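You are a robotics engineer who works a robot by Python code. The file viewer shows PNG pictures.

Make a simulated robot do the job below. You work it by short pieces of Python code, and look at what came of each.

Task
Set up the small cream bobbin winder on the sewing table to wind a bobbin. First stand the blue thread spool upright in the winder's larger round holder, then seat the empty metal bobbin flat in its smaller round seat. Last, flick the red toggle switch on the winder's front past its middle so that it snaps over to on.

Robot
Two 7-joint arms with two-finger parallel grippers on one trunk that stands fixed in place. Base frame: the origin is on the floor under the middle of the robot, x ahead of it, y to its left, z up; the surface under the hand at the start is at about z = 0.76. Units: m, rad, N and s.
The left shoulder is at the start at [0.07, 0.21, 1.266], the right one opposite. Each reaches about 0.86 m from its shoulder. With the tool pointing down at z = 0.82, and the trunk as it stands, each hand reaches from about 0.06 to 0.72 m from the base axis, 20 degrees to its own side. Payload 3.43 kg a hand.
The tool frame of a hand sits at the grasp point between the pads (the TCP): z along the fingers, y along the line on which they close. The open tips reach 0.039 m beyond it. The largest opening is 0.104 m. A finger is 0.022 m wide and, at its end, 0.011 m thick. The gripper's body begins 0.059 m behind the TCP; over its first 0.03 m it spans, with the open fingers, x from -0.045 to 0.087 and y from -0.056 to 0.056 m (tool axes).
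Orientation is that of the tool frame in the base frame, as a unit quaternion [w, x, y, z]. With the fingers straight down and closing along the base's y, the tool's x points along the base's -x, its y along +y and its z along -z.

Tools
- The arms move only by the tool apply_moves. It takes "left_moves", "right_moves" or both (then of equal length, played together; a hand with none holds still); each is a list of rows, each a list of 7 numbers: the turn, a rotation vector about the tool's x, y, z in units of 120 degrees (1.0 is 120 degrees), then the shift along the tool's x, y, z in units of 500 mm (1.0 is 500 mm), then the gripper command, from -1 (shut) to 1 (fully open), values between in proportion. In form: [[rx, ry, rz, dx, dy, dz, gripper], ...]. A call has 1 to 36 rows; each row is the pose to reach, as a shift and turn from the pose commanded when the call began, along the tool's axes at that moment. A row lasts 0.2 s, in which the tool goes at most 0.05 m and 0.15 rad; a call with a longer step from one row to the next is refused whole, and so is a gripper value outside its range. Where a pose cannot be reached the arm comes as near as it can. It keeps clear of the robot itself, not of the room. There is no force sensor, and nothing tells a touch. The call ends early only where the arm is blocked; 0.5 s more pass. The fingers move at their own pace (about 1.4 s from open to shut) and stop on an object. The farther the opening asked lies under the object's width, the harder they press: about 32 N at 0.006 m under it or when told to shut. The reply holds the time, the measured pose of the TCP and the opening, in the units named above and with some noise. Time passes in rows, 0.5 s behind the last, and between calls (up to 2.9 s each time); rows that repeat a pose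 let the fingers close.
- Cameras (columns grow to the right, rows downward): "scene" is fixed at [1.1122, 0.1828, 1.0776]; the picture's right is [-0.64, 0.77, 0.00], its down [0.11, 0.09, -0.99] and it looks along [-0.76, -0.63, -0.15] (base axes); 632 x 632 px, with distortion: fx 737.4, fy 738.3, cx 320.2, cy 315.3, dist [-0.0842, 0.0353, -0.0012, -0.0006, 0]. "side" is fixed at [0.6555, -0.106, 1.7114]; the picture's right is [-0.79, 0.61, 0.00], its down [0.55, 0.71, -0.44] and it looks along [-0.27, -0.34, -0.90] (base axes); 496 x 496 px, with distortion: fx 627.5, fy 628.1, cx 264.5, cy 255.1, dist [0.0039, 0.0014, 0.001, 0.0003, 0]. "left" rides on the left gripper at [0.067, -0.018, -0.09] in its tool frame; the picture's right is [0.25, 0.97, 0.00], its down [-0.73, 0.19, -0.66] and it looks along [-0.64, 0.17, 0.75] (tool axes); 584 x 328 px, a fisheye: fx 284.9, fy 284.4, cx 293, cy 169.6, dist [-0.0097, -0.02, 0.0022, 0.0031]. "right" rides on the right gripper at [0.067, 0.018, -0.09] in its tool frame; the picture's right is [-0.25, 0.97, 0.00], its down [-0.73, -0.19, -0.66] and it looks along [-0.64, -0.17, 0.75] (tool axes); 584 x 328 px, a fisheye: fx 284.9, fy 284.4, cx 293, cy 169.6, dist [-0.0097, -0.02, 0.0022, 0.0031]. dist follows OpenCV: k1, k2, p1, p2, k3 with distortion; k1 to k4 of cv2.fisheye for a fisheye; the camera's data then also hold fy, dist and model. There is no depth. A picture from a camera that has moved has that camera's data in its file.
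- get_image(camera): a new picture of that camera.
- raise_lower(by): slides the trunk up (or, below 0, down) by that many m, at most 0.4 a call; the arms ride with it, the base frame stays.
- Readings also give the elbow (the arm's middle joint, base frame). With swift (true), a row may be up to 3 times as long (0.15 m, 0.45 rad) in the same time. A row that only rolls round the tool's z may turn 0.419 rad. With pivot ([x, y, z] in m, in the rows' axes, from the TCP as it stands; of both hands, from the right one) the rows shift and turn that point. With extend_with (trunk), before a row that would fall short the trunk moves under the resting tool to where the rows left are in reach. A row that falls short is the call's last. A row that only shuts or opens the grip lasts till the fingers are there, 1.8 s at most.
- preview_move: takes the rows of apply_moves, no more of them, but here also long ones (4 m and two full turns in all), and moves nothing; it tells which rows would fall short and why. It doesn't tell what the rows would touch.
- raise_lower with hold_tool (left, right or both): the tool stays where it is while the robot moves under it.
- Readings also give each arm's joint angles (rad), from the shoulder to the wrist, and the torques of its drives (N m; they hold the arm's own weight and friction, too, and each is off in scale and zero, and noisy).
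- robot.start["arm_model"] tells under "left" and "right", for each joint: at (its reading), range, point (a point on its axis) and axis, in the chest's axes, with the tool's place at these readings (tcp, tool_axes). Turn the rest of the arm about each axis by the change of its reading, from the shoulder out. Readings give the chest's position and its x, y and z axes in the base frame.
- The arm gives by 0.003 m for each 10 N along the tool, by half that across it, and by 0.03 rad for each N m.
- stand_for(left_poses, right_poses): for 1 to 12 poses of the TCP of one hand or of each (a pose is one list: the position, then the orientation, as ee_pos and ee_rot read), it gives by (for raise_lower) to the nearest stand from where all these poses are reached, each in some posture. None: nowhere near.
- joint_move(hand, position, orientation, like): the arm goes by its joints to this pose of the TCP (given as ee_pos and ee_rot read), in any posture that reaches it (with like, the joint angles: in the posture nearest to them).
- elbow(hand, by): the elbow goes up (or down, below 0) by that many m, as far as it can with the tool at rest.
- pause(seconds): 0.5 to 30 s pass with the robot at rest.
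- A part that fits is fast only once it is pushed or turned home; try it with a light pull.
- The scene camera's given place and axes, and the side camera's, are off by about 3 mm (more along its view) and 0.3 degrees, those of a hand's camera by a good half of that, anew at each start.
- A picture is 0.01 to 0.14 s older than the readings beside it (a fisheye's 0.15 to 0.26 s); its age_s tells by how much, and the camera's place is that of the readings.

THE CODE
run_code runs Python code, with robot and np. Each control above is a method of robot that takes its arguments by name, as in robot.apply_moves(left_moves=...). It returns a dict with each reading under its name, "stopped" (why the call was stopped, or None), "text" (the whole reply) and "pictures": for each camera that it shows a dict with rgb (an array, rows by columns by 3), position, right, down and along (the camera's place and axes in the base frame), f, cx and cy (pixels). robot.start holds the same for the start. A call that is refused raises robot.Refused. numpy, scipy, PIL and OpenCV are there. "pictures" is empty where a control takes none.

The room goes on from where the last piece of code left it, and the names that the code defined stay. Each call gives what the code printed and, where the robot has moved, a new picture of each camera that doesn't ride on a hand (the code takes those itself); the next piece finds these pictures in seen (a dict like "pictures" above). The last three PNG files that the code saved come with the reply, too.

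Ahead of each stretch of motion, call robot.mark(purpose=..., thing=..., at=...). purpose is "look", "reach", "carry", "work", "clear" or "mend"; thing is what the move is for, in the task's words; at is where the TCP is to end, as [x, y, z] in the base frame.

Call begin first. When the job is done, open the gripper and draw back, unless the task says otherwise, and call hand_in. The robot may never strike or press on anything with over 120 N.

Request:
begin()

```text
The code runs in /workdir/runs/start0.
clock: 0.0
left_ee_pos: [0.5532, -0.0802, 1.1241]
left_ee_rot: [0.0, 0.0, 1.0, 0.002]
left_gripper_width: 0.1039
left_joint angles: [2.25, -0.312, -2.471, 1.232, -0.592, 0.935, -2.979]
left_joint torques: [18.47, 7.02, 1.95, -6.06, 0.1, 0.0, 0.0]
left_elbow: [0.3416, 0.0808, 1.4559]
right_ee_pos: [0.3539, -0.4871, 1.0423]
right_ee_rot: [-0.001, 0.0, 1.0, 0.0]
right_gripper_width: 0.1038
right_joint angles: [-0.279, 2.018, 0.005, 2.016, -1.117, 0.258, 2.142]
right_joint torques: [8.72, 15.98, 6.75, -2.61, 0.0, 0.14, 0.01]
right_elbow: [0.14, -0.5326, 1.4047]
trunk travel left (down, up): [-0.761, 0.179]
chest position: [0.005, -0.0035, 1.2658]
chest axes: [[1.0, 0.0002, -0.0034], [-0.0002, 1.0, 0.0027], [0.0034, -0.0027, 1.0]]
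at 0 s; pictures: scene, side
```

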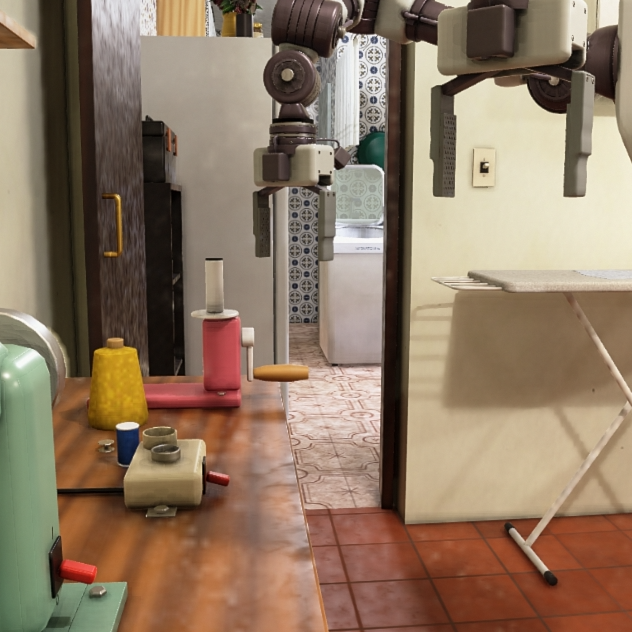

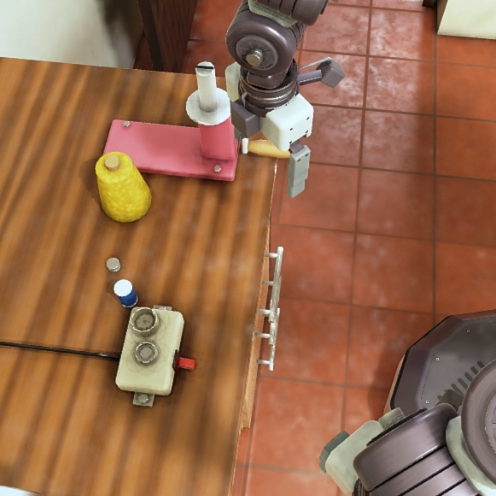

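```python
import cv2, numpy as np
from PIL import Image
print(robot.start.keys())
for k,v in robot.start.items():
    if k not in ('pictures','text'): print(k, v)
P=robot.start['pictures']
for k in P:
    print(k,{a:b for a,b in P[k].items() if a!='rgb'})
def crop(p,x0,y0,x1,y1,s,name):
    im=p['rgb'][y0:y1,x0:x1]
    im=cv2.resize(im,None,fx=s,fy=s,interpolation=cv2.INTER_CUBIC)
    Image.fromarray(im).save(name)
crop(P['scene'],70,400,250,530,6,'a.png')
crop(P['side'],85,240,215,415,6,'b.png')
r=robot.get_image(camera='right'); l=robot.get_image(camera='left')
print(r.keys()); print({a:b for a,b in r['pictures']['right'].items() if a!='rgb'})
Image.fromarray(np.vstack([r['pictures']['right']['rgb'],l['pictures']['left']['rgb']])).resize((1168,1312)).save('c.png')
```

```text
dict_keys(['stopped', 'text', 'clock', 'left_ee_pos', 'left_ee_rot', 'left_gripper_width', 'left_joint angles', 'left_joint torques', 'left_elbow', 'right_ee_pos', 'right_ee_rot', 'right_gripper_width', 'right_joint angles', 'right_joint torques', 'right_elbow', 'trunk travel left (down, up)', 'chest position', 'chest axes', 'pictures', 'arm_model'])
stopped None
clock 0.0
left_ee_pos [0.5532, -0.0802, 1.1241]
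left_ee_rot [0.0, 0.0, 1.0, 0.002]
left_gripper_width 0.1039
left_joint angles [2.25, -0.312, -2.471, 1.232, -0.592, 0.935, -2.979]
left_joint torques [18.47, 7.02, 1.95, -6.06, 0.1, 0.0, 0.0]
left_elbow [0.3416, 0.0808, 1.4559]
right_ee_pos [0.3539, -0.4871, 1.0423]
right_ee_rot [-0.001, 0.0, 1.0, 0.0]
right_gripper_width 0.1038
right_joint angles [-0.279, 2.018, 0.005, 2.016, -1.117, 0.258, 2.142]
right_joint torques [8.72, 15.98, 6.75, -2.61, 0.0, 0.14, 0.01]
right_elbow [0.14, -0.5326, 1.4047]
trunk travel left (down, up) [-0.761, 0.179]
chest position [0.005, -0.0035, 1.2658]
chest axes [[1.0, 0.0002, -0.0034], [-0.0002, 1.0, 0.0027], [0.0034, -0.0027, 1.0]]
arm_model {'left': {'at': [2.24955, -0.31311, -2.47208, 1.2322, -0.59219, 0.93462, -2.97963], 'range': [[-1.15192, 2.96706], [-0.40143, 2.56563], [-2.56563, 2.56563], [0.03491, 2.51327], [-1.46608, 1.46608], [-2.00713, 2.00713], [-3.00197, 3.00197]], 'point': [[0.0656, 0.1423, 0.0001], [0.0656, 0.213, -0.0001], [0.1443, 0.1803, 0.0639], [0.3384, 0.0862, 0.1912], [0.4835, -0.064, 0.1071], [0.5439, -0.074, 0.0625], [0.5443, -0.0742, 0.0075]], 'axis': [[0.0, -1.0, 0.0027], [-0.6305, 0.0021, 0.7762], [-0.7384, 0.3064, -0.6007], [0.5788, 0.7451, -0.3314], [-0.5816, 0.0923, -0.8082], [0.1612, 0.9869, -0.0034], [-0.0059, 0.0044, 1.0]], 'slides': [False, False, False, False, False, False, False], 'tcp': [0.5451, -0.0749, -0.137], 'tool_axes': [[-1.0, -0.0001, -0.0059], [0.0, 1.0, -0.0044], [0.0059, -0.0044, -1.0]]}, 'right': {'at': [-0.27908, 2.01725, 0.00559, 2.01673, -1.11631, 0.25813, 2.14222], 'range': [[-1.15192, 2.96706], [-0.40143, 2.56563], [-2.56563, 2.56563], [0.03491, 2.51327], [-1.46608, 1.46608], [-2.00713, 2.00713], [-3.00197, 3.00197]], 'point': [[0.0656, -0.1354, 0.0008], [0.0656, -0.2061, 0.001], [0.0781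, -0.3021, 0.0456], [0.1365, -0.526, 0.1413], [0.3351, -0.4635, 0.0553], [0.3459, -0.4801, -0.0178], [0.3463, -0.4803, -0.0728]], 'axis': [[0.0, -1.0, 0.0027], [-0.9623, 0.0007, 0.2721], [0.1175, -0.9009, 0.4179], [0.24, 0.4341, 0.8683], [0.5215, -0.8121, 0.2618], [0.841, 0.541, 0.0027], [0.0059, -0.0043, -1.0]], 'slides': [False, False, False, False, False, False, False], 'tcp': [0.3471, -0.481, -0.2173], 'tool_axes': [[-1.0, -0.0002, -0.0059], [-0.0002, 1.0, -0.0043], [0.0059, -0.0043, -1.0]]}}
scene {'position': array([1.1122, 0.1828, 1.0776]), 'right': array([-0.6357,  0.772 ,  0.    ]), 'down': array([ 0.1126,  0.0927, -0.9893]), 'along': array([-0.7637, -0.6289, -0.1459]), 'f': 737.4, 'cx': 320.2, 'cy': 315.3, 'fy': 738.3, 'dist': array([-0.0842,  0.0353, -0.0012, -0.0006,  0.    ]), 'model': 'radial', 'age_s': 0.086}
right {'position': array([ 0.2872, -0.4685,  1.1328]), 'right': array([ 0.2522,  0.9677, -0.0014]), 'down': array([ 0.7299, -0.1893,  0.6567]), 'along': array([ 0.6352, -0.1667, -0.7541]), 'f': 284.9, 'cx': 293.0, 'cy': 169.6, 'fy': 284.4, 'dist': array([-0.0097, -0.02  ,  0.0022,  0.0031]), 'model': 'fisheye', 'age_s': 0.181}
left {'position': array([ 0.4859, -0.0988,  1.2139]), 'right': array([-0.2522,  0.9676,  0.    ]), 'down': array([0.7305, 0.1903, 0.6559]), 'along': array([ 0.6347,  0.1655, -0.7548]), 'f': 284.9, 'cx': 293.0, 'cy': 169.6, 'fy': 284.4, 'dist': array([-0.0097, -0.02  ,  0.0022,  0.0031]), 'model': 'fisheye', 'age_s': 0.215}
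side {'position': array([ 0.6555, -0.106 ,  1.7114]), 'right': array([-0.7896,  0.6136,  0.    ]), 'down': array([ 0.5523,  0.7108, -0.4357]), 'along': array([-0.2673, -0.344 , -0.9001]), 'f': 627.5, 'cx': 264.5, 'cy': 255.1, 'fy': 628.1, 'dist': array([0.0039, 0.0014, 0.001 , 0.0003, 0.    ]), 'model': 'radial', 'age_s': 0.109}
dict_keys(['stopped', 'text', 'taken', 'pictures'])
{'position': array([ 0.2872, -0.4685,  1.1328]), 'right': array([ 0.2522,  0.9677, -0.0014]), 'down': array([ 0.7299, -0.1893,  0.6567]), 'along': array([ 0.6352, -0.1667, -0.7541]), 'f': 284.9, 'cx': 293.0, 'cy': 169.6, 'fy': 284.4, 'dist': array([-0.0097, -0.02  ,  0.0022,  0.0031]), 'model': 'fisheye', 'age_s': 0.181}
at 0 s; pictures: a.png, b.png, c.png
```

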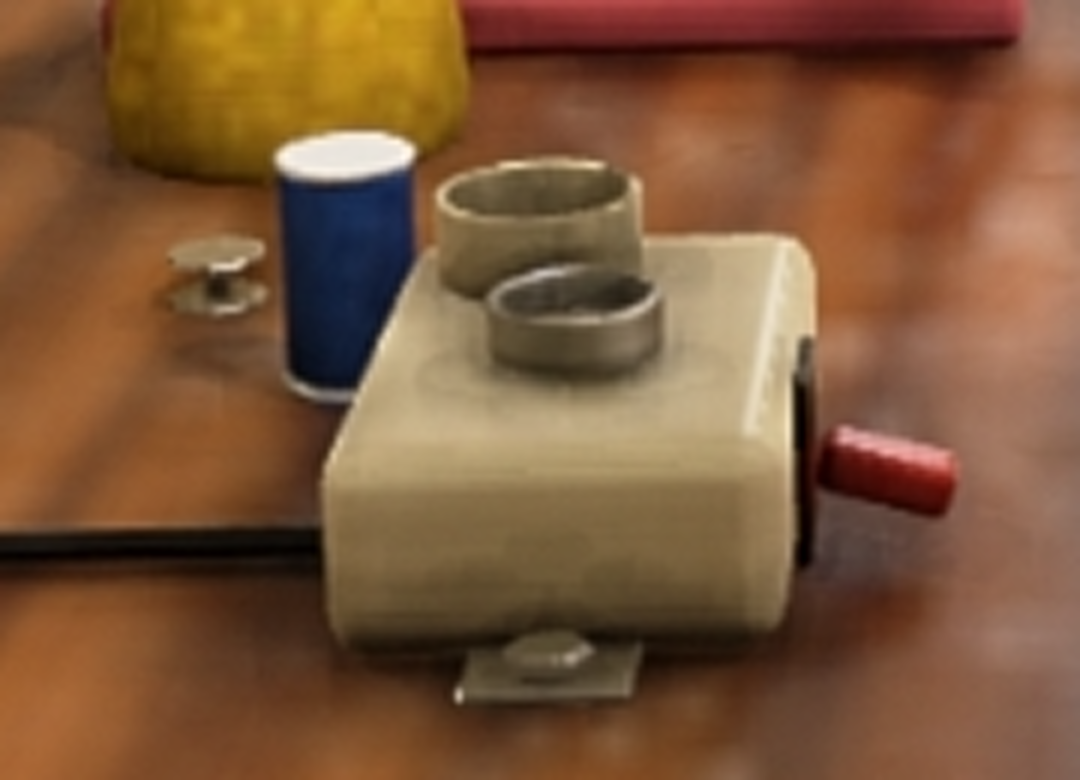

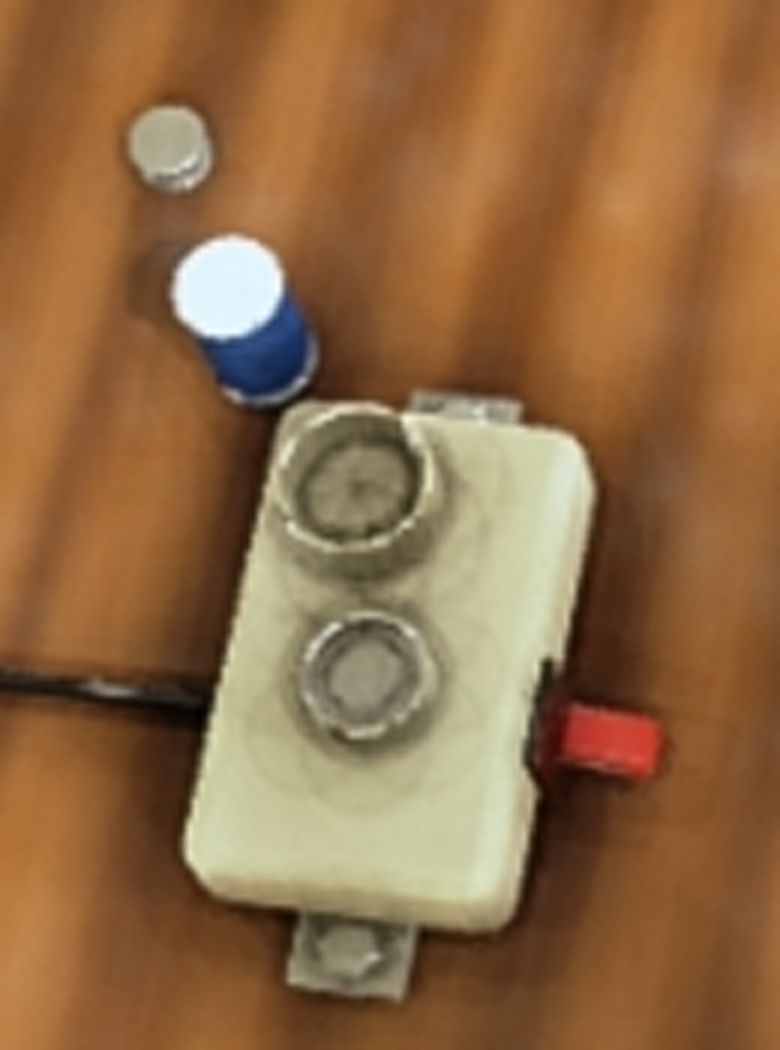

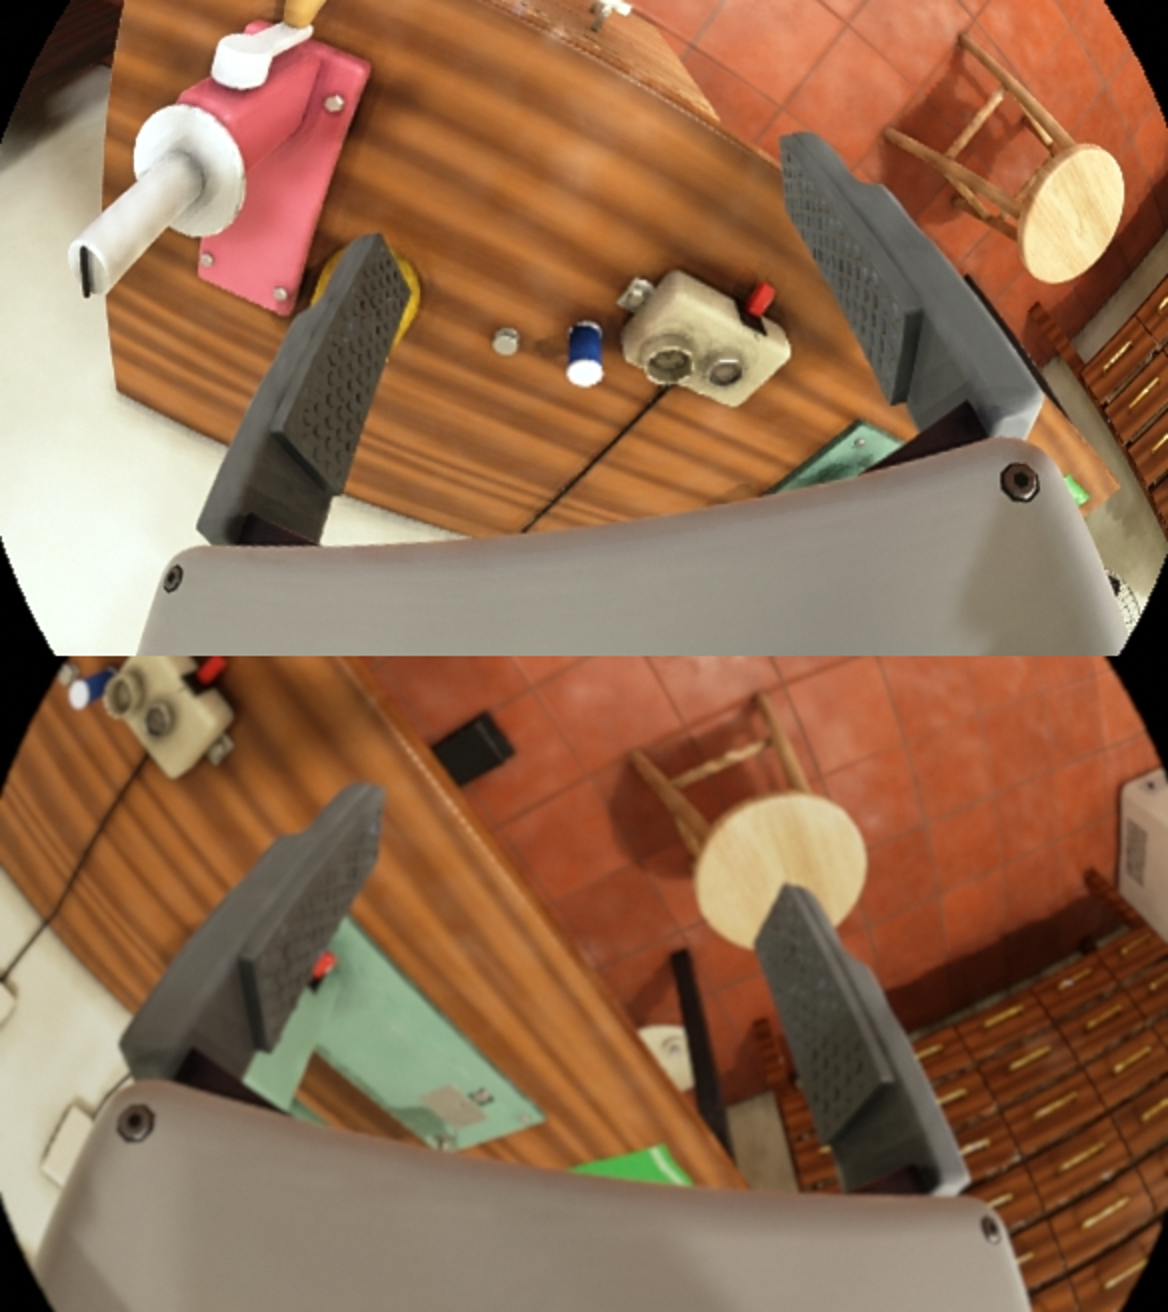

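```python
from scipy.spatial.transform import Rotation as Rot
from scipy.optimize import least_squares
def Kmat(p): return np.array([[p['f'],0,p['cx']],[0,p['fy'],p['cy']],[0,0,1.]])
def Rc(p):
    R=np.array([p['right'],p['down'],p['along']],float).T
    U,S,Vt=np.linalg.svd(R); return U@Vt
def ray(p,u,v):
    pt=np.array([[[u,v]]],float)
    if p['model']=='fisheye': n=cv2.fisheye.undistortPoints(pt,Kmat(p),np.array(p['dist'],float))[0,0]
    else: n=cv2.undistortPoints(pt,Kmat(p),np.array(p['dist'],float))[0,0]
    d=Rc(p)@np.array([n[0],n[1],1.]); return d/np.linalg.norm(d)
def proj(p,X):
    X=np.atleast_2d(np.array(X,float)); c=(X-np.array(p['position']))@Rc(p)
    if p['model']=='fisheye':
        r=np.hypot(c[:,0],c[:,1]); th=np.arctan2(r,c[:,2]); k=p['dist']
        td=th*(1+k[0]*th**2+k[1]*th**4+k[2]*th**6+k[3]*th**8)
        s=td/np.maximum(r,1e-12)
        return np.c_[p['f']*c[:,0]*s+p['cx'],p['fy']*c[:,1]*s+p['cy']]
    return cv2.projectPoints(c,np.zeros(3),np.zeros(3),Kmat(p),np.array(p['dist'],float))[0][:,0]
def onz(p,u,v,z):
    d=ray(p,u,v); o=np.array(p['position']); return o+d*(z-o[2])/d[2]
def tri(obs):
    A=np.zeros((3,3));b=np.zeros(3)
    for p,u,v in obs:
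        d=ray(p,u,v);M=np.eye(3)-np.outer(d,d);A+=M;b+=M@np.array(p['position'])
    X=np.linalg.solve(A,b)
    return X,[np.round(proj(p,X)[0]-[u,v],1) for p,u,v in obs]
R0=r['pictures']['right'];L0=l['pictures']['left'];SC=P['scene'];SI=P['side']
def cp(x0,y0,s):  # crop px -> image px
    return lambda u,v:((u+.5)/s-.5+x0,(v+.5)/s-.5+y0)
a=cp(70,400,6);b=cp(85,240,6)
crop(R0,230,115,410,215,6,'c.png')
np.set_printoptions(precision=4,suppress=True)
for n,pa,pb in [('spooltop',(346,156),(229,287)),('bobtop',(217,254),(168,143)),('holder rim',(538,189),(353,477)),('seat rim',(574,293),(363,673)),('switch tip',(950,484),(655,748)),('screw',(548,645),(346,950))]:
    print(n,tri([(SC,*a(*pa)),(SI,*b(*pb))]))
```

```text
spooltop (array([ 0.5981, -0.5404,  0.8161]), [array([1.6, 0.3]), array([-1.3, -0.2])])
bobtop (array([ 0.5862, -0.6052,  0.7787]), [array([1.7, 0.3]), array([-1.4, -0.2])])
holder rim (array([ 0.6016, -0.4741,  0.8235]), [array([1.7, 0.3]), array([-1.3, -0.2])])
seat rim (array([ 0.6271, -0.4319,  0.8186]), [array([1.7, 0.3]), array([-1.3, -0.2])])
switch tip (array([ 0.5786, -0.3847,  0.7798]), [array([2.5, 0.3]), array([-1.8, -0.3])])
screw (array([ 0.6681, -0.3903,  0.7758]), [array([2. , 0.3]), array([-1.4, -0.2])])
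at 0 s; pictures: c.png
```

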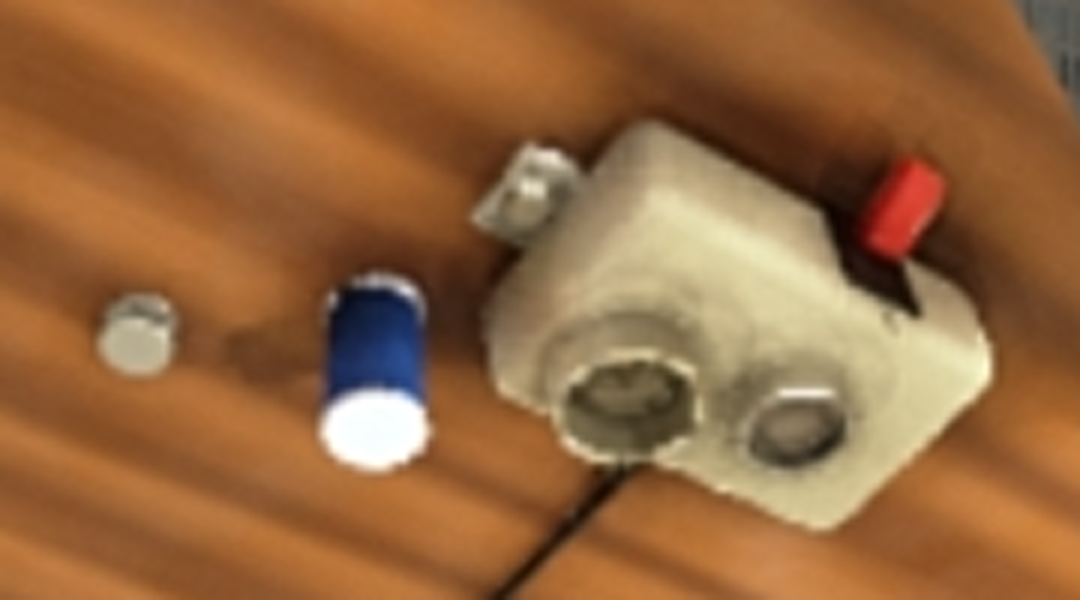

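```python
c=cp(230,115,6)
pts={'spooltop':((346,156),(229,287),(375,429)),'bobtop':((217,254),(168,143),(136,343)),'holder':((538,189),(353,477),(628,406)),'seat':((574,293),(363,673),(797,426)),'tip':((950,484),(655,748),(927,172))}
for n,(pa,pb,pc) in pts.items():
    print(n,tri([(SC,*a(*pa)),(SI,*b(*pb)),(R0,*c(*pc))]))
    print('   ',tri([(SI,*b(*pb)),(R0,*c(*pc))]), tri([(SC,*a(*pa)),(R0,*c(*pc))]))
crop(L0,20,0,140,80,8,'c.png')
crop(SC,0,250,330,632,3,'a.png')
crop(SI,0,40,330,496,2,'b.png')
```

```text
spooltop (array([ 0.5945, -0.547 ,  0.8108]), [array([1. , 2.8]), array([-0.9, -3.3]), array([2.2, 1. ])])
    (array([ 0.5964, -0.5484,  0.8036]), [array([-1.5, -1.4]), array([ 1.6, -1.2])]) (array([ 0.5919, -0.5505,  0.8122]), [array([0.9, 0.7]), array([-0.4,  0.8])])
bobtop (array([ 0.5816, -0.6135,  0.7723]), [array([1.2, 2.9]), array([-0.8, -3.7]), array([2.3, 1.1])])
    (array([ 0.5837, -0.6162,  0.7631]), [array([-1.6, -1.7]), array([ 1.8, -1.2])]) (array([ 0.579 , -0.6175,  0.7736]), [array([1.1, 0.8]), array([-0.5,  0.9])])
holder (array([ 0.5977, -0.4805,  0.8175]), [array([1.1, 3.5]), array([-0.7, -3.4]), array([2.2, 1.5])])
    (array([ 0.6001, -0.4813,  0.8092]), [array([-1.4, -1. ]), array([ 1.3, -1. ])]) (array([ 0.5942, -0.4844,  0.819 ]), [array([1.3, 0.8]), array([-0.6,  1. ])])
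seat (array([ 0.6233, -0.4376,  0.8121]), [array([1.4, 4. ]), array([-0.5, -3.4]), array([1.8, 1.9])])
    (array([ 0.626 , -0.4378,  0.8035]), [array([-1. , -0.7]), array([ 0.9, -0.7])]) (array([ 0.6193, -0.4417,  0.8136]), [array([1.8, 1. ]), array([-0.7,  1.3])])
tip (array([ 0.575 , -0.3896,  0.774 ]), [array([1.9, 3.3]), array([-1.3, -3.1]), array([1.8, 1.3])])
    (array([ 0.5767, -0.3889,  0.7659]), [array([-1.4, -0.6]), array([ 1. , -0.9])]) (array([ 0.572 , -0.3938,  0.7754]), [array([1.3, 0.4]), array([-0.5,  0.8])])
at 0 s; pictures: c.png, a.png, b.png
```

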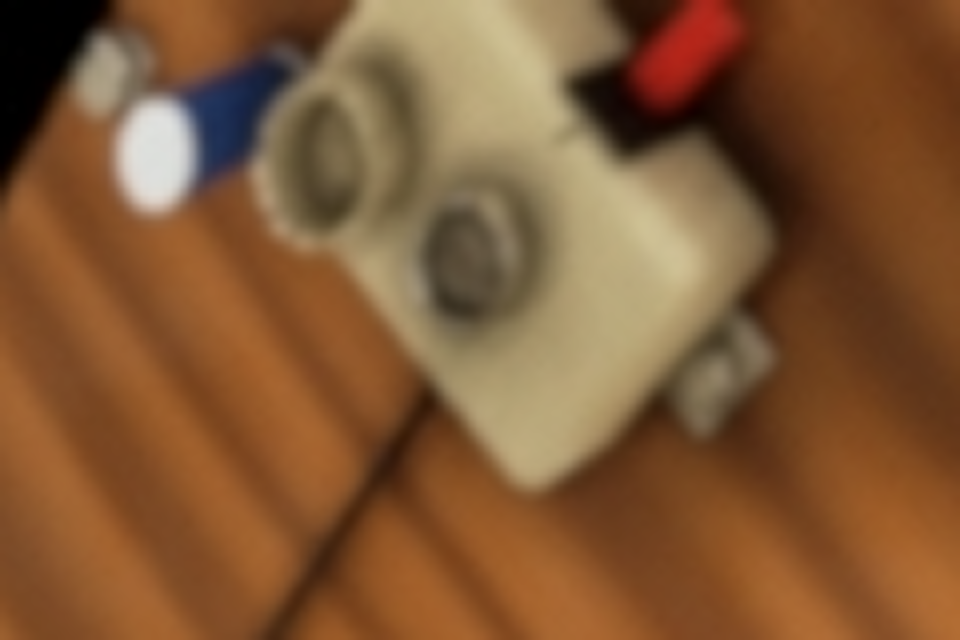

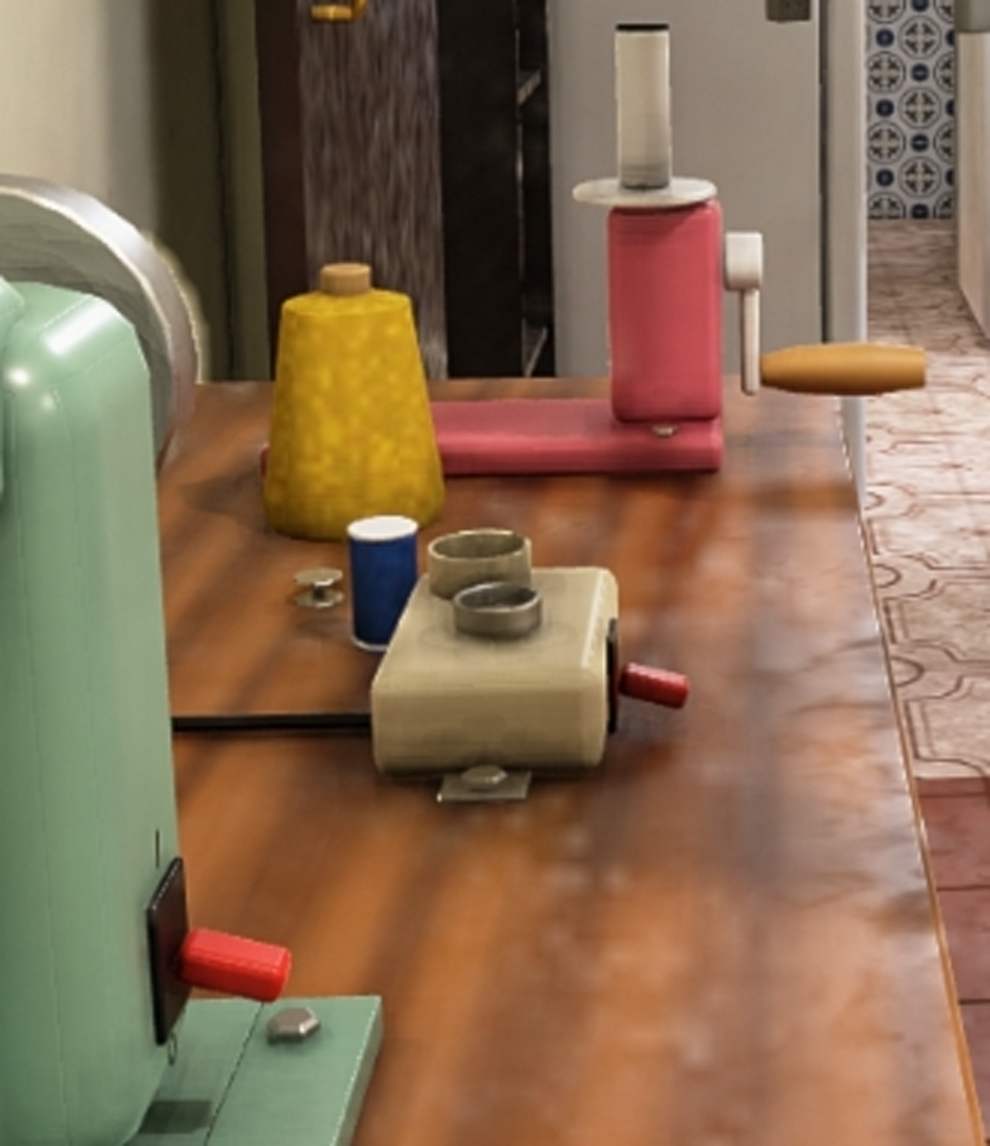

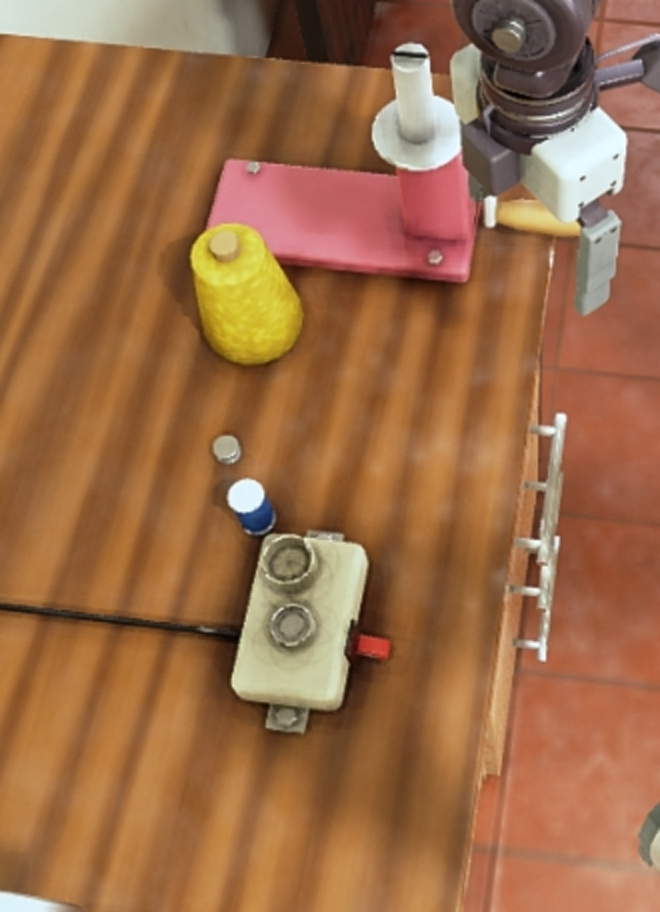

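```python
def q2R(q): return Rot.from_quat([q[1],q[2],q[3],q[0]]).as_matrix()
def R2q(R):
    q=Rot.from_matrix(R).as_quat(); return [q[3],q[0],q[1],q[2]]
def overlay(p,x0,y0,x1,y1,s,name,ptsl,col=(0,255,0)):
    im=cv2.resize(p['rgb'][y0:y1,x0:x1],None,fx=s,fy=s,interpolation=cv2.INTER_CUBIC).copy()
    for X in ptsl:
        uv=proj(p,X)
        for u,v in uv:
            cv2.circle(im,(int(round((u-x0+.5)*s-.5)),int(round((v-y0+.5)*s-.5))),1,col,-1)
    Image.fromarray(im).save(name)
def tips(pos,q,w):
    R=q2R(q);o=[]
    for sy in(-1,1):
        for x in(-.011,.011):
            for y in (w/2,w/2+.011):
                o.append(np.array(pos)+R@np.array([x,sy*y,.039]))
    return np.array(o)
S=robot.start
tl=tips(S['left_ee_pos'],S['left_ee_rot'],.104);tr=tips(S['right_ee_pos'],S['right_ee_rot'],.104)
overlay(SC,410,0,632,220,5,'a.png',[tl])
overlay(SC,235,130,355,275,7,'b.png',[tr])
overlay(SI,215,50,355,210,7,'c.png',[tr])
```

```text
at 0 s; pictures: a.png, b.png, c.png
```

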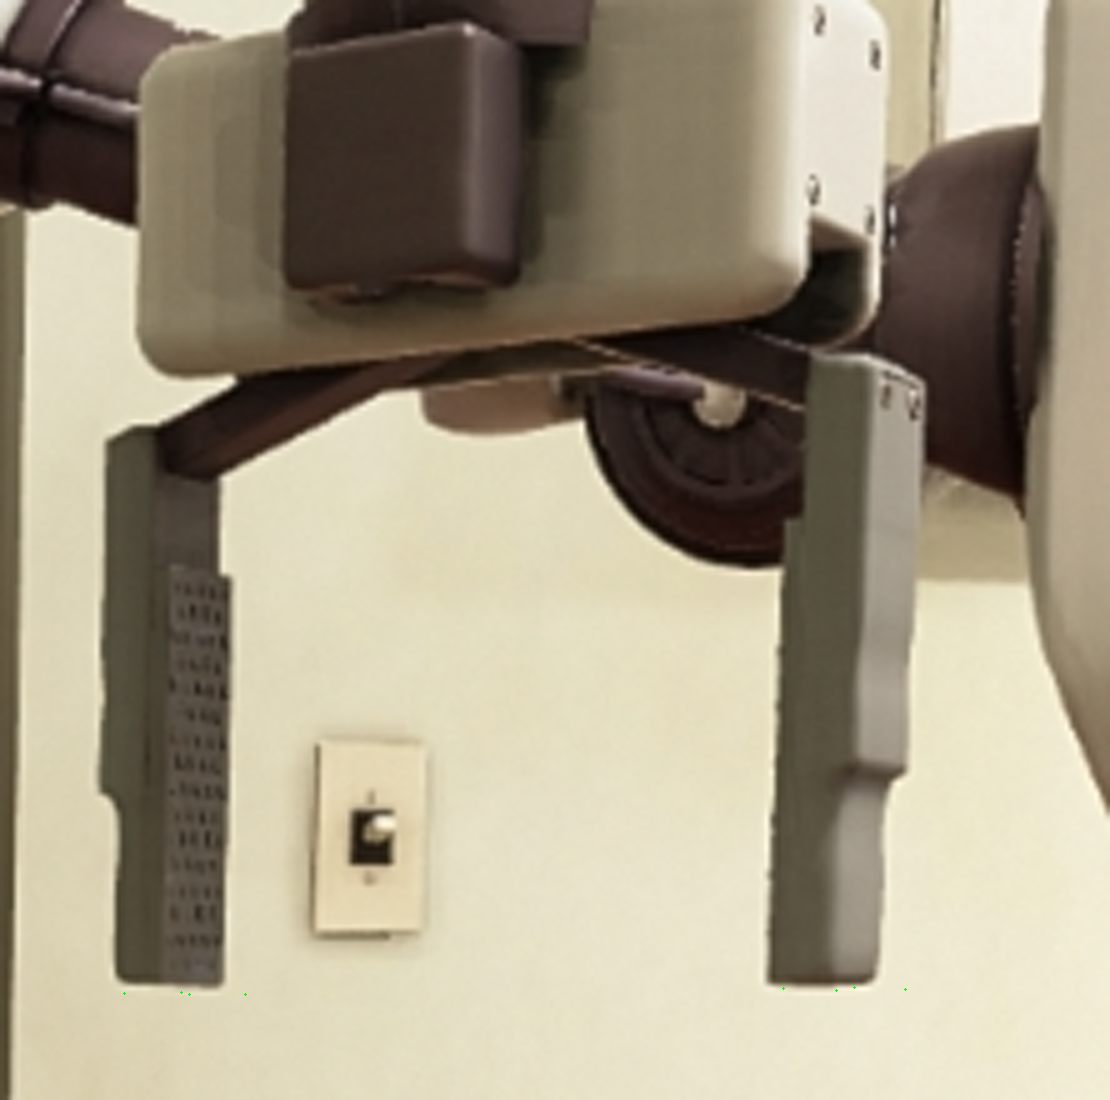

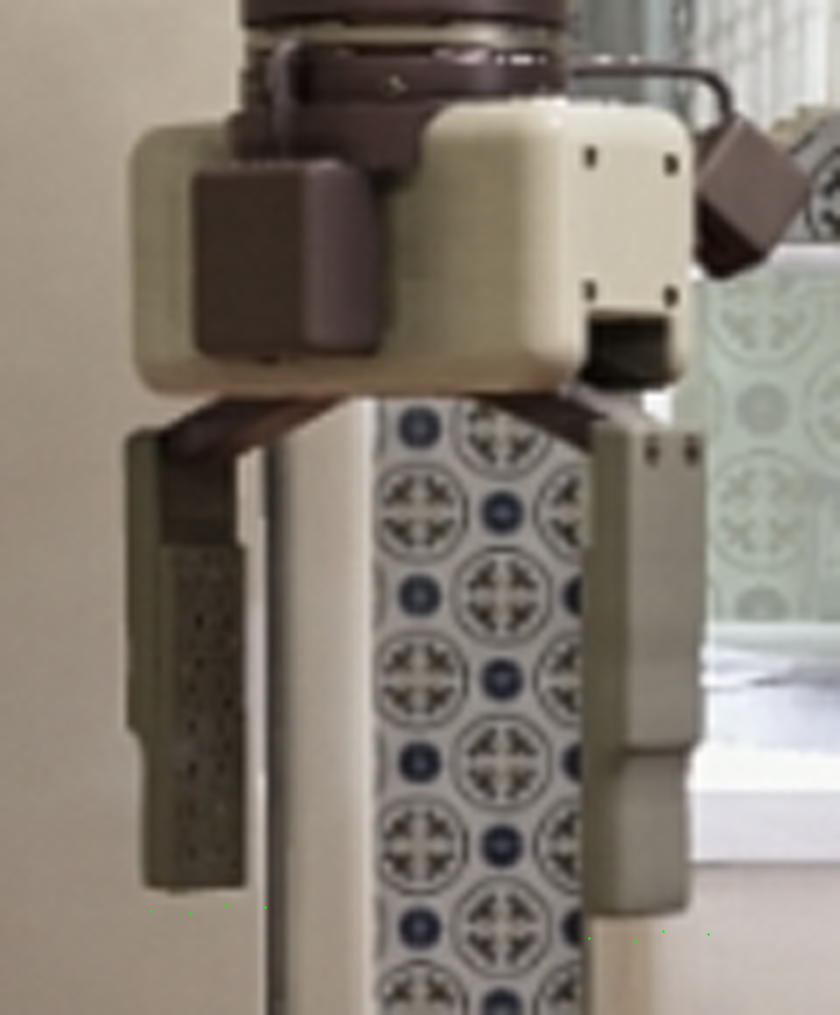

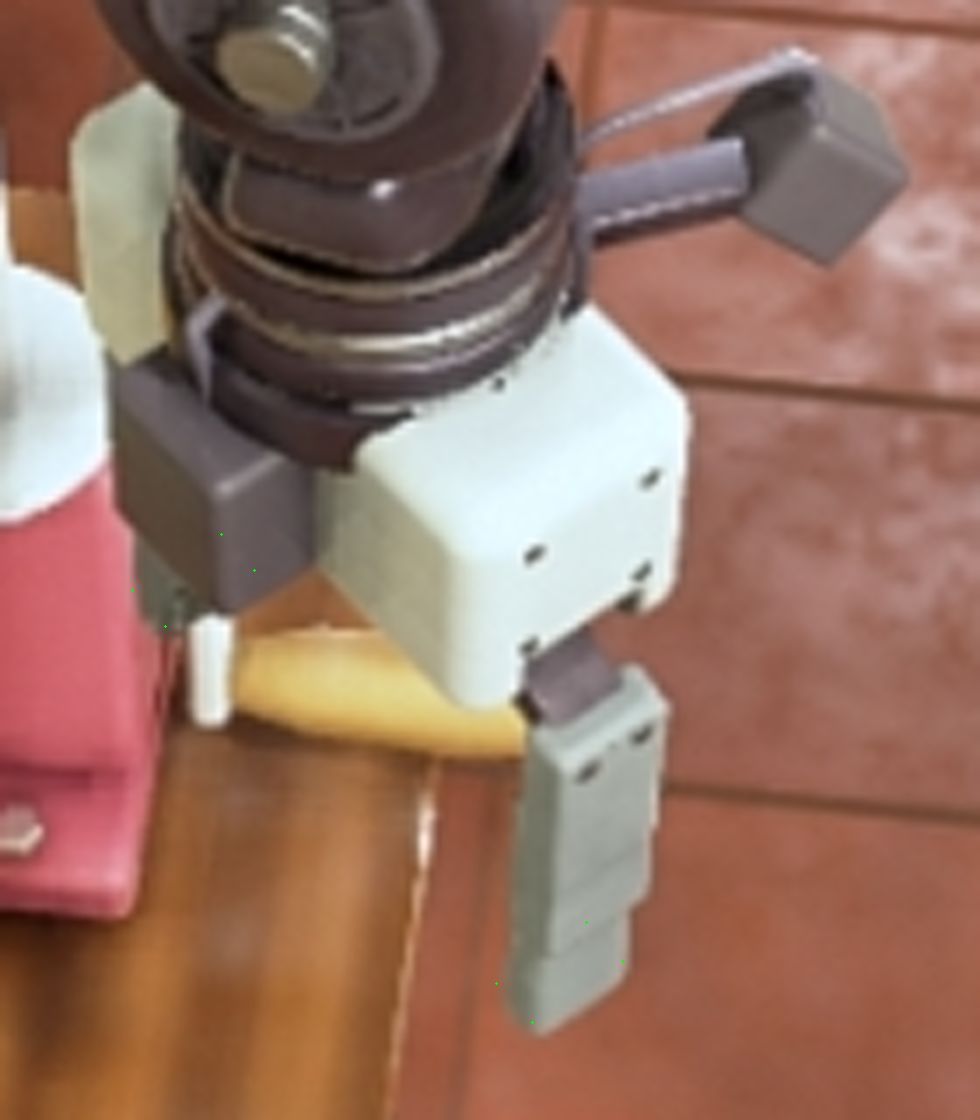

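```python
s3=cp(0,250,3); s2=cp(0,40,2)
print('cone top',tri([(SC,*s3(345,268)),(SI,*s2(224,243))]))
print('ballwinder top',tri([(SC,*s3(642,26)),(SI,*s2(410,54))]))
for uv in [(553,250),(540,400),(470,880)]: print('edge',onz(SI,*s2(*uv),.765))
for uv in [(285,405),(580,432),(505,905),(185,865)]: print('winder top corner',onz(SI,*b(*uv),.808))
for uv in [(555,705),(660,715),(655,780),(548,768)]: print('lever',onz(SI,*b(*uv),.785))
def Rdown(yaw):
    return Rot.from_euler('z',yaw,degrees=True).as_matrix()@np.diag([-1.,1,-1])
for yaw in (-45,0,45):
    poses=[list(p)+R2q(Rdown(yaw)) for p in [(0.594,-0.548,0.83),(0.594,-0.548,0.92),(0.581,-0.615,0.81),(0.581,-0.615,0.90),(0.623,-0.438,0.87),(0.575,-0.39,0.82)]]
    print(yaw,robot.stand_for(right_poses=poses))
```

```text
cone top (array([ 0.5021, -0.6969,  0.8909]), [array([1.5, 0.4]), array([-1.4, -0.2])])
ballwinder top (array([ 0.3246, -0.6796,  0.9969]), [array([1.4, 0.3]), array([-1.5, -0.3])])
edge [ 0.2469 -0.5974  0.765 ]
edge [ 0.3497 -0.4851  0.765 ]
edge [ 0.6262 -0.2129  0.765 ]
winder top corner [ 0.6024 -0.5062  0.808 ]
winder top corner [ 0.5469 -0.4537  0.808 ]
winder top corner [ 0.63   -0.3647  0.808 ]
winder top corner [ 0.6858 -0.4204  0.808 ]
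lever [ 0.5909 -0.4058  0.785 ]
lever [ 0.5714 -0.3873  0.785 ]
lever [ 0.582  -0.3743  0.785 ]
lever [ 0.6015 -0.3934  0.785 ]
-45 {'stopped': None, 'text': 'by: None', 'by': None, 'pictures': {}}
0 {'stopped': None, 'text': 'by: None', 'by': None, 'pictures': {}}
45 {'stopped': None, 'text': 'by: None', 'by': None, 'pictures': {}}
at 0 s; pictures: scene, side
```

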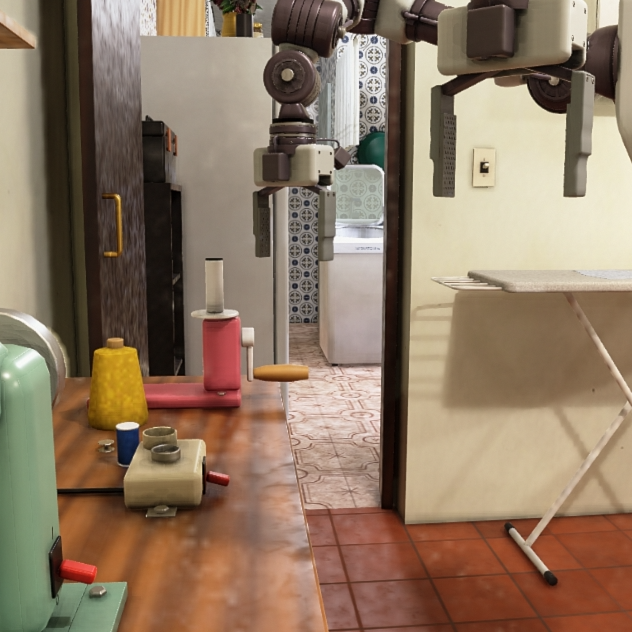

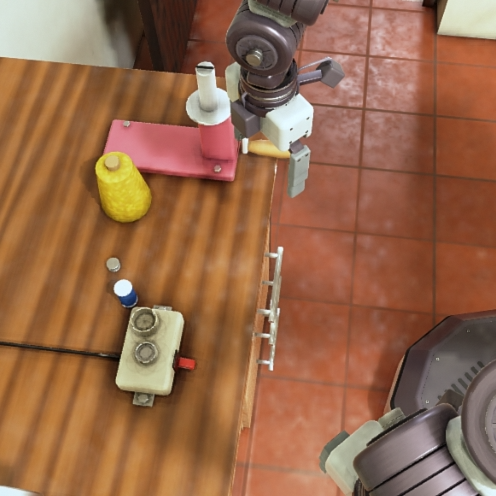

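```python
def Rt(yaw,tilt):
    # tilt>0: fingers lean toward tool -x (away from the robot)
    return Rdown(yaw)@Rot.from_euler('y',-tilt,degrees=True).as_matrix()
print(Rt(-45,20))
for n,p in [('spool',(0.594,-0.548,0.83)),('bob',(0.581,-0.615,0.81)),('holder',(0.597,-0.481,0.87)),('seat',(0.623,-0.438,0.87)),('sw',(0.575,-0.39,0.82))]:
    for tilt in (0,5,10,15,20,30):
        print(n,tilt,[robot.stand_for(right_poses=[list(p)+R2q(Rt(yaw,tilt))])['by'] for yaw in (-60,-45,-20,0,45)])
```

```text
[[-0.6645  0.7071  0.2418]
 [ 0.6645  0.7071 -0.2418]
 [-0.342   0.     -0.9397]]
spool 0 [None, None, None, None, None]
spool 5 [-0.2, -0.2, -0.2, -0.2, -0.2]
spool 10 [-0.2, -0.2, -0.2, -0.2, -0.2]
spool 15 [-0.2, -0.2, -0.2, -0.2, -0.2]
spool 20 [-0.2, -0.2, -0.2, -0.2, -0.2]
spool 30 [-0.2, -0.2, -0.2, -0.2, -0.2]
bob 0 [None, None, None, None, None]
bob 5 [None, None, None, None, None]
bob 10 [-0.2, -0.2, -0.2, None, None]
bob 15 [-0.2, -0.2, -0.2, -0.2, None]
bob 20 [-0.2, -0.2, -0.2, -0.2, None]
bob 30 [-0.3, -0.3, -0.3, -0.3, None]
holder 0 [-0.2, -0.2, -0.2, -0.2, -0.2]
holder 5 [-0.2, -0.2, -0.2, -0.2, -0.2]
holder 10 [-0.2, -0.2, -0.2, -0.2, -0.2]
holder 15 [-0.2, -0.2, -0.2, -0.2, -0.2]
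holder 20 [-0.2, -0.2, -0.2, -0.2, -0.2]
holder 30 [-0.1, -0.1, -0.1, -0.1, -0.2]
seat 0 [-0.2, -0.2, -0.2, -0.2, -0.2]
seat 5 [-0.2, -0.2, -0.2, -0.2, -0.2]
seat 10 [-0.2, -0.2, -0.2, -0.2, -0.2]
seat 15 [-0.2, -0.2, -0.2, -0.2, -0.2]
seat 20 [-0.2, -0.2, -0.2, -0.2, -0.2]
seat 30 [-0.2, -0.1, -0.1, -0.1, -0.2]
sw 0 [-0.2, -0.2, -0.2, -0.2, -0.2]
sw 5 [-0.2, -0.2, -0.2, -0.2, -0.2]
sw 10 [-0.2, -0.1, -0.1, -0.1, -0.2]
sw 15 [-0.1, -0.1, -0.1, -0.1, -0.2]
sw 20 [-0.1, -0.1, -0.1, -0.1, -0.2]
sw 30 [-0.1, 0.0, 0.0, 0.0, -0.1]
at 0 s; pictures: scene, side
```

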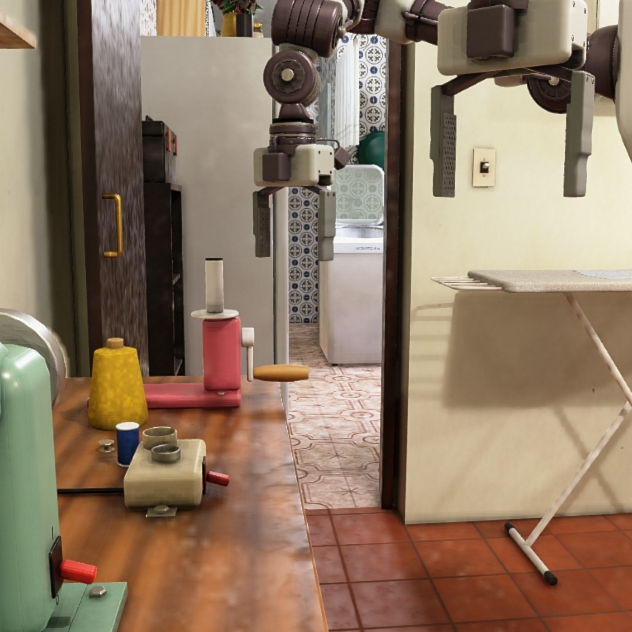

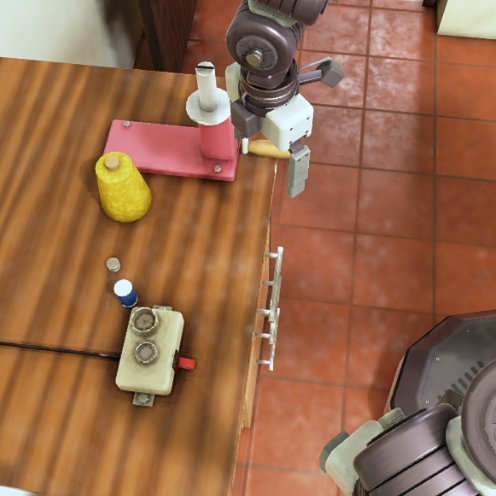

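```python
AM=robot.start['arm_model']['right']
def fk(q):
    T=np.eye(4); pts=[]
    for i in range(7):
        ax=np.array(AM['axis'][i]);ax/=np.linalg.norm(ax);p=np.array(AM['point'][i])
        pts.append(T[:3,:3]@p+T[:3,3])
        R=Rot.from_rotvec(ax*(q[i]-AM['at'][i])).as_matrix()
        Ti=np.eye(4);Ti[:3,:3]=R;Ti[:3,3]=p-R@p;T=T@Ti
    return T[:3,:3]@np.array(AM['tcp'])+T[:3,3],T[:3,:3]@np.array(AM['tool_axes']).T,np.array(pts)
CH=np.array(robot.start['chest position']);CA=np.array(robot.start['chest axes']).T
lo,hi=np.array(AM['range']).T
def ik(p,R,dz,q0):
    def f(q):
        pp,RR,_=fk(q);pp=CA@pp+CH+[0,0,dz];RR=CA@RR
        return np.r_[(pp-p)*10,Rot.from_matrix(RR.T@R).as_rotvec(),0.003*(q-q0)]
    s=least_squares(f,np.clip(q0,lo+.021,hi-.021),bounds=(lo+.02,hi-.02))
    return s.x,np.linalg.norm(s.fun[:3])/10,np.linalg.norm(s.fun[3:6]),CA@fk(s.x)[2][3]+CH+[0,0,dz]
q0=np.array(AM['at'])
q=q0
for dz in (0,-.05,-.1,-.15,-.2,-.22):
    q,e1,e2,el=ik(np.array(S['right_ee_pos']),Rdown(0),dz,q);print(dz,q.round(2),round(e1,4),round(e2,4),el)
for n,p,yaw,t in [('pre',(0.57,-0.52,0.92),-60,15),('spool',(0.588,-0.535,0.845),-60,15),('holder',(0.59,-0.468,0.89),-60,15),('bob',(0.575,-0.607,0.822),-45,15),('bob',(0.575,-0.607,0.822),-45,10),('bobup',(0.575,-0.607,0.89),-45,10),('seat',(0.616,-0.43,0.88),-45,10),('sw',(0.55,-0.365,0.82),-45,40)]:
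    q,e1,e2,el=ik(np.array(p),Rt(yaw,t),-.22,q);print(n,q.round(2),round(e1,4),round(e2,4),el)
```

```text
0 [-0.3   2.02  0.01  2.   -1.11  0.26  2.13] 0.0 0.0 [ 0.1452 -0.5298  1.4036]
-0.05 [-0.19  2.08  0.01  1.99 -1.18  0.37  2.12] 0.0 0.0 [ 0.1325 -0.5195  1.3808]
-0.1 [-0.11  2.16  0.02  1.96 -1.24  0.5   2.08] 0.0 0.0 [ 0.1223 -0.5051  1.3584]
-0.15 [-0.07  2.24  0.04  1.89 -1.29  0.62  2.02] 0.0 0.0 [ 0.1153 -0.4864  1.3361]
-0.2 [-0.05  2.34  0.05  1.8  -1.34  0.75  1.93] 0.0 0.0 [ 0.1125 -0.4625  1.3137]
-0.22 [-0.05  2.39  0.05  1.75 -1.37  0.8   1.88] 0.0 0.0 [ 0.1129 -0.4512  1.3046]
pre [-0.85  2.46  0.44  1.19 -1.13  0.47  2.98] 0.0 0.0 [ 0.3028 -0.4235  1.2116]
spool [-1.06  2.44  0.49  1.08 -1.03  0.41  2.98] 0.0 0.0 [ 0.3277 -0.4283  1.1606]
holder [-1.06  2.43  0.87  1.16 -1.36  0.23  2.98] 0.0 0.0 [ 0.327  -0.4254  1.1676]
bob [-1.13  2.33  0.47  0.91 -0.92  0.48  2.56] 0.0 0.0 [ 0.3127 -0.4574  1.1298]
bob [-1.13  2.44  0.16  0.86 -0.66  0.77  2.76] 0.0 0.0 [ 0.3311 -0.436   1.1352]
bobup [-1.02  2.49  0.07  0.83 -0.72  0.9   2.71] 0.0 0.0 [ 0.3271 -0.4241  1.1696]
seat [-1.06  2.55  0.71  1.09 -1.2   0.46  2.8 ] 0.0 0.0 [ 0.3484 -0.3926  1.1741]
sw [-1.13  2.16  0.95  2.   -1.06 -0.49  2.98] 0.0093 0.3468 [ 0.2745 -0.4919  1.1221]
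at 0 s; pictures: none, as the robot has not moved
```

```python
def sweep(p,R,dz,seed):
    out=[];q=np.array(seed,float)
    for q3 in np.arange(-0.6,1.61,0.2):
        def f(x):
            qq=np.insert(x,2,q3);pp,RR,_=fk(qq);pp=CA@pp+CH+[0,0,dz];RR=CA@RR
            return np.r_[(pp-p)*10,Rot.from_matrix(RR.T@R).as_rotvec()]
        s=least_squares(f,np.delete(q,2),max_nfev=60)
        qq=np.insert(s.x,2,q3)
        if np.linalg.norm(s.fun)<1e-3:
            m=np.minimum(qq-lo,hi-qq); out.append((round(m.min(),2),qq.round(2),(CA@fk(qq)[2][3]+CH+[0,0,dz]).round(2)))
    return out
for n,p,yaw,t in [('spool',(0.588,-0.535,0.845),-60,15),('spool',(0.588,-0.535,0.845),-50,15),('holder',(0.59,-0.468,0.89),-50,15),('bob',(0.575,-0.607,0.822),-40,12),('seat',(0.616,-0.43,0.88),-40,12),('sw',(0.56,-0.375,0.82),-45,15),('sw',(0.55,-0.365,0.81),-45,45)]:
    for dz in (-.15,-.2,-.25):
        o=sweep(np.array(p),Rt(yaw,t),dz,[-0.85,2.3,0.44,1.1,-1,0.4,2.8]); o.sort(key=lambda x:-x[0])
        print(n,yaw,t,dz,o[:1])
```

```text
spool -60 15 -0.15 [(np.float64(-0.07), array([-1.23,  2.4 ,  0.6 ,  1.06, -0.97,  0.3 ,  2.99]), array([ 0.34, -0.44,  1.18]))]
spool -60 15 -0.2 [(np.float64(0.03), array([-1.13,  2.4 ,  0.6 ,  1.06, -1.07,  0.34,  2.94]), array([ 0.33, -0.44,  1.16]))]
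spool -60 15 -0.25 [(np.float64(0.11), array([-1.04,  2.43,  0.6 ,  1.02, -1.17,  0.39,  2.88]), array([ 0.32, -0.43,  1.14]))]
spool -50 15 -0.15 [(np.float64(0.0), array([-1.15,  2.42,  0.4 ,  1.15, -0.78,  0.36,  2.95]), array([ 0.33, -0.44,  1.2 ]))]
spool -50 15 -0.2 [(np.float64(0.1), array([-1.04,  2.42,  0.4 ,  1.16, -0.87,  0.41,  2.9 ]), array([ 0.32, -0.43,  1.18]))]
spool -50 15 -0.25 [(np.float64(0.14), array([-1.02,  2.39,  0.6 ,  1.07, -1.13,  0.38,  2.73]), array([ 0.31, -0.44,  1.14]))]
holder -50 15 -0.15 [(np.float64(0.01), array([-1.14,  2.37,  0.8 ,  1.27, -1.15,  0.17,  2.92]), array([ 0.32, -0.44,  1.21]))]
holder -50 15 -0.2 [(np.float64(0.11), array([-1.05,  2.39,  0.8 ,  1.25, -1.24,  0.23,  2.88]), array([ 0.32, -0.44,  1.19]))]
holder -50 15 -0.25 [(np.float64(0.13), array([-0.97,  2.42,  0.8 ,  1.18, -1.33,  0.29,  2.81]), array([ 0.31, -0.43,  1.16]))]
bob -40 12 -0.15 [(np.float64(-0.08), array([-1.23,  2.45,  0.  ,  0.94, -0.28,  0.66,  2.95]), array([ 0.34, -0.44,  1.18]))]
bob -40 12 -0.2 [(np.float64(0.05), array([-1.11,  2.45,  0.  ,  0.97, -0.39,  0.71,  2.87]), array([ 0.33, -0.44,  1.16]))]
bob -40 12 -0.25 [(np.float64(0.1), array([-1.01,  2.46,  0.  ,  0.97, -0.51,  0.77,  2.8 ]), array([ 0.32, -0.43,  1.14]))]
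seat -40 12 -0.15 [(np.float64(0.03), array([-1.13,  2.52,  0.6 ,  1.22, -0.95,  0.36,  2.88]), array([ 0.35, -0.4 ,  1.22]))]
seat -40 12 -0.2 [(np.float64(0.05), array([-1.1 ,  2.49,  0.8 ,  1.15, -1.19,  0.33,  2.74]), array([ 0.34, -0.41,  1.18]))]
seat -40 12 -0.25 [(np.float64(0.05), array([-1.03,  2.52,  0.8 ,  1.09, -1.29,  0.4 ,  2.67]), array([ 0.34, -0.4 ,  1.15]))]
sw -45 15 -0.15 [(np.float64(-0.17), array([-1.32,  2.36,  1.  ,  1.58, -1.17, -0.09,  3.13]), array([ 0.34, -0.44,  1.17]))]
sw -45 15 -0.2 [(np.float64(-0.14), array([-1.21,  2.36,  1.  ,  1.61, -1.25, -0.02,  3.14]), array([ 0.33, -0.44,  1.15]))]
sw -45 15 -0.25 [(np.float64(-0.09), array([-1.2 ,  2.33,  1.2 ,  1.58, -1.46, -0.01,  3.09]), array([ 0.32, -0.45,  1.1 ]))]
sw -45 45 -0.15 [(np.float64(-0.6), array([-1.7 ,  2.39,  1.4 ,  1.83, -1.67, -0.89,  3.6 ]), array([ 0.35, -0.43,  1.08]))]
sw -45 45 -0.2 [(np.float64(-0.65), array([-1.7 ,  2.38,  1.6 ,  1.89, -1.9 , -0.83,  3.66]), array([ 0.35, -0.43,  1.03]))]
sw -45 45 -0.25 [(np.float64(-0.67), array([-1.45,  2.38,  1.4 ,  1.96, -1.82, -0.66,  3.67]), array([ 0.35, -0.43,  1.05]))]
at 0 s; pictures: none, as the robot has not moved
```

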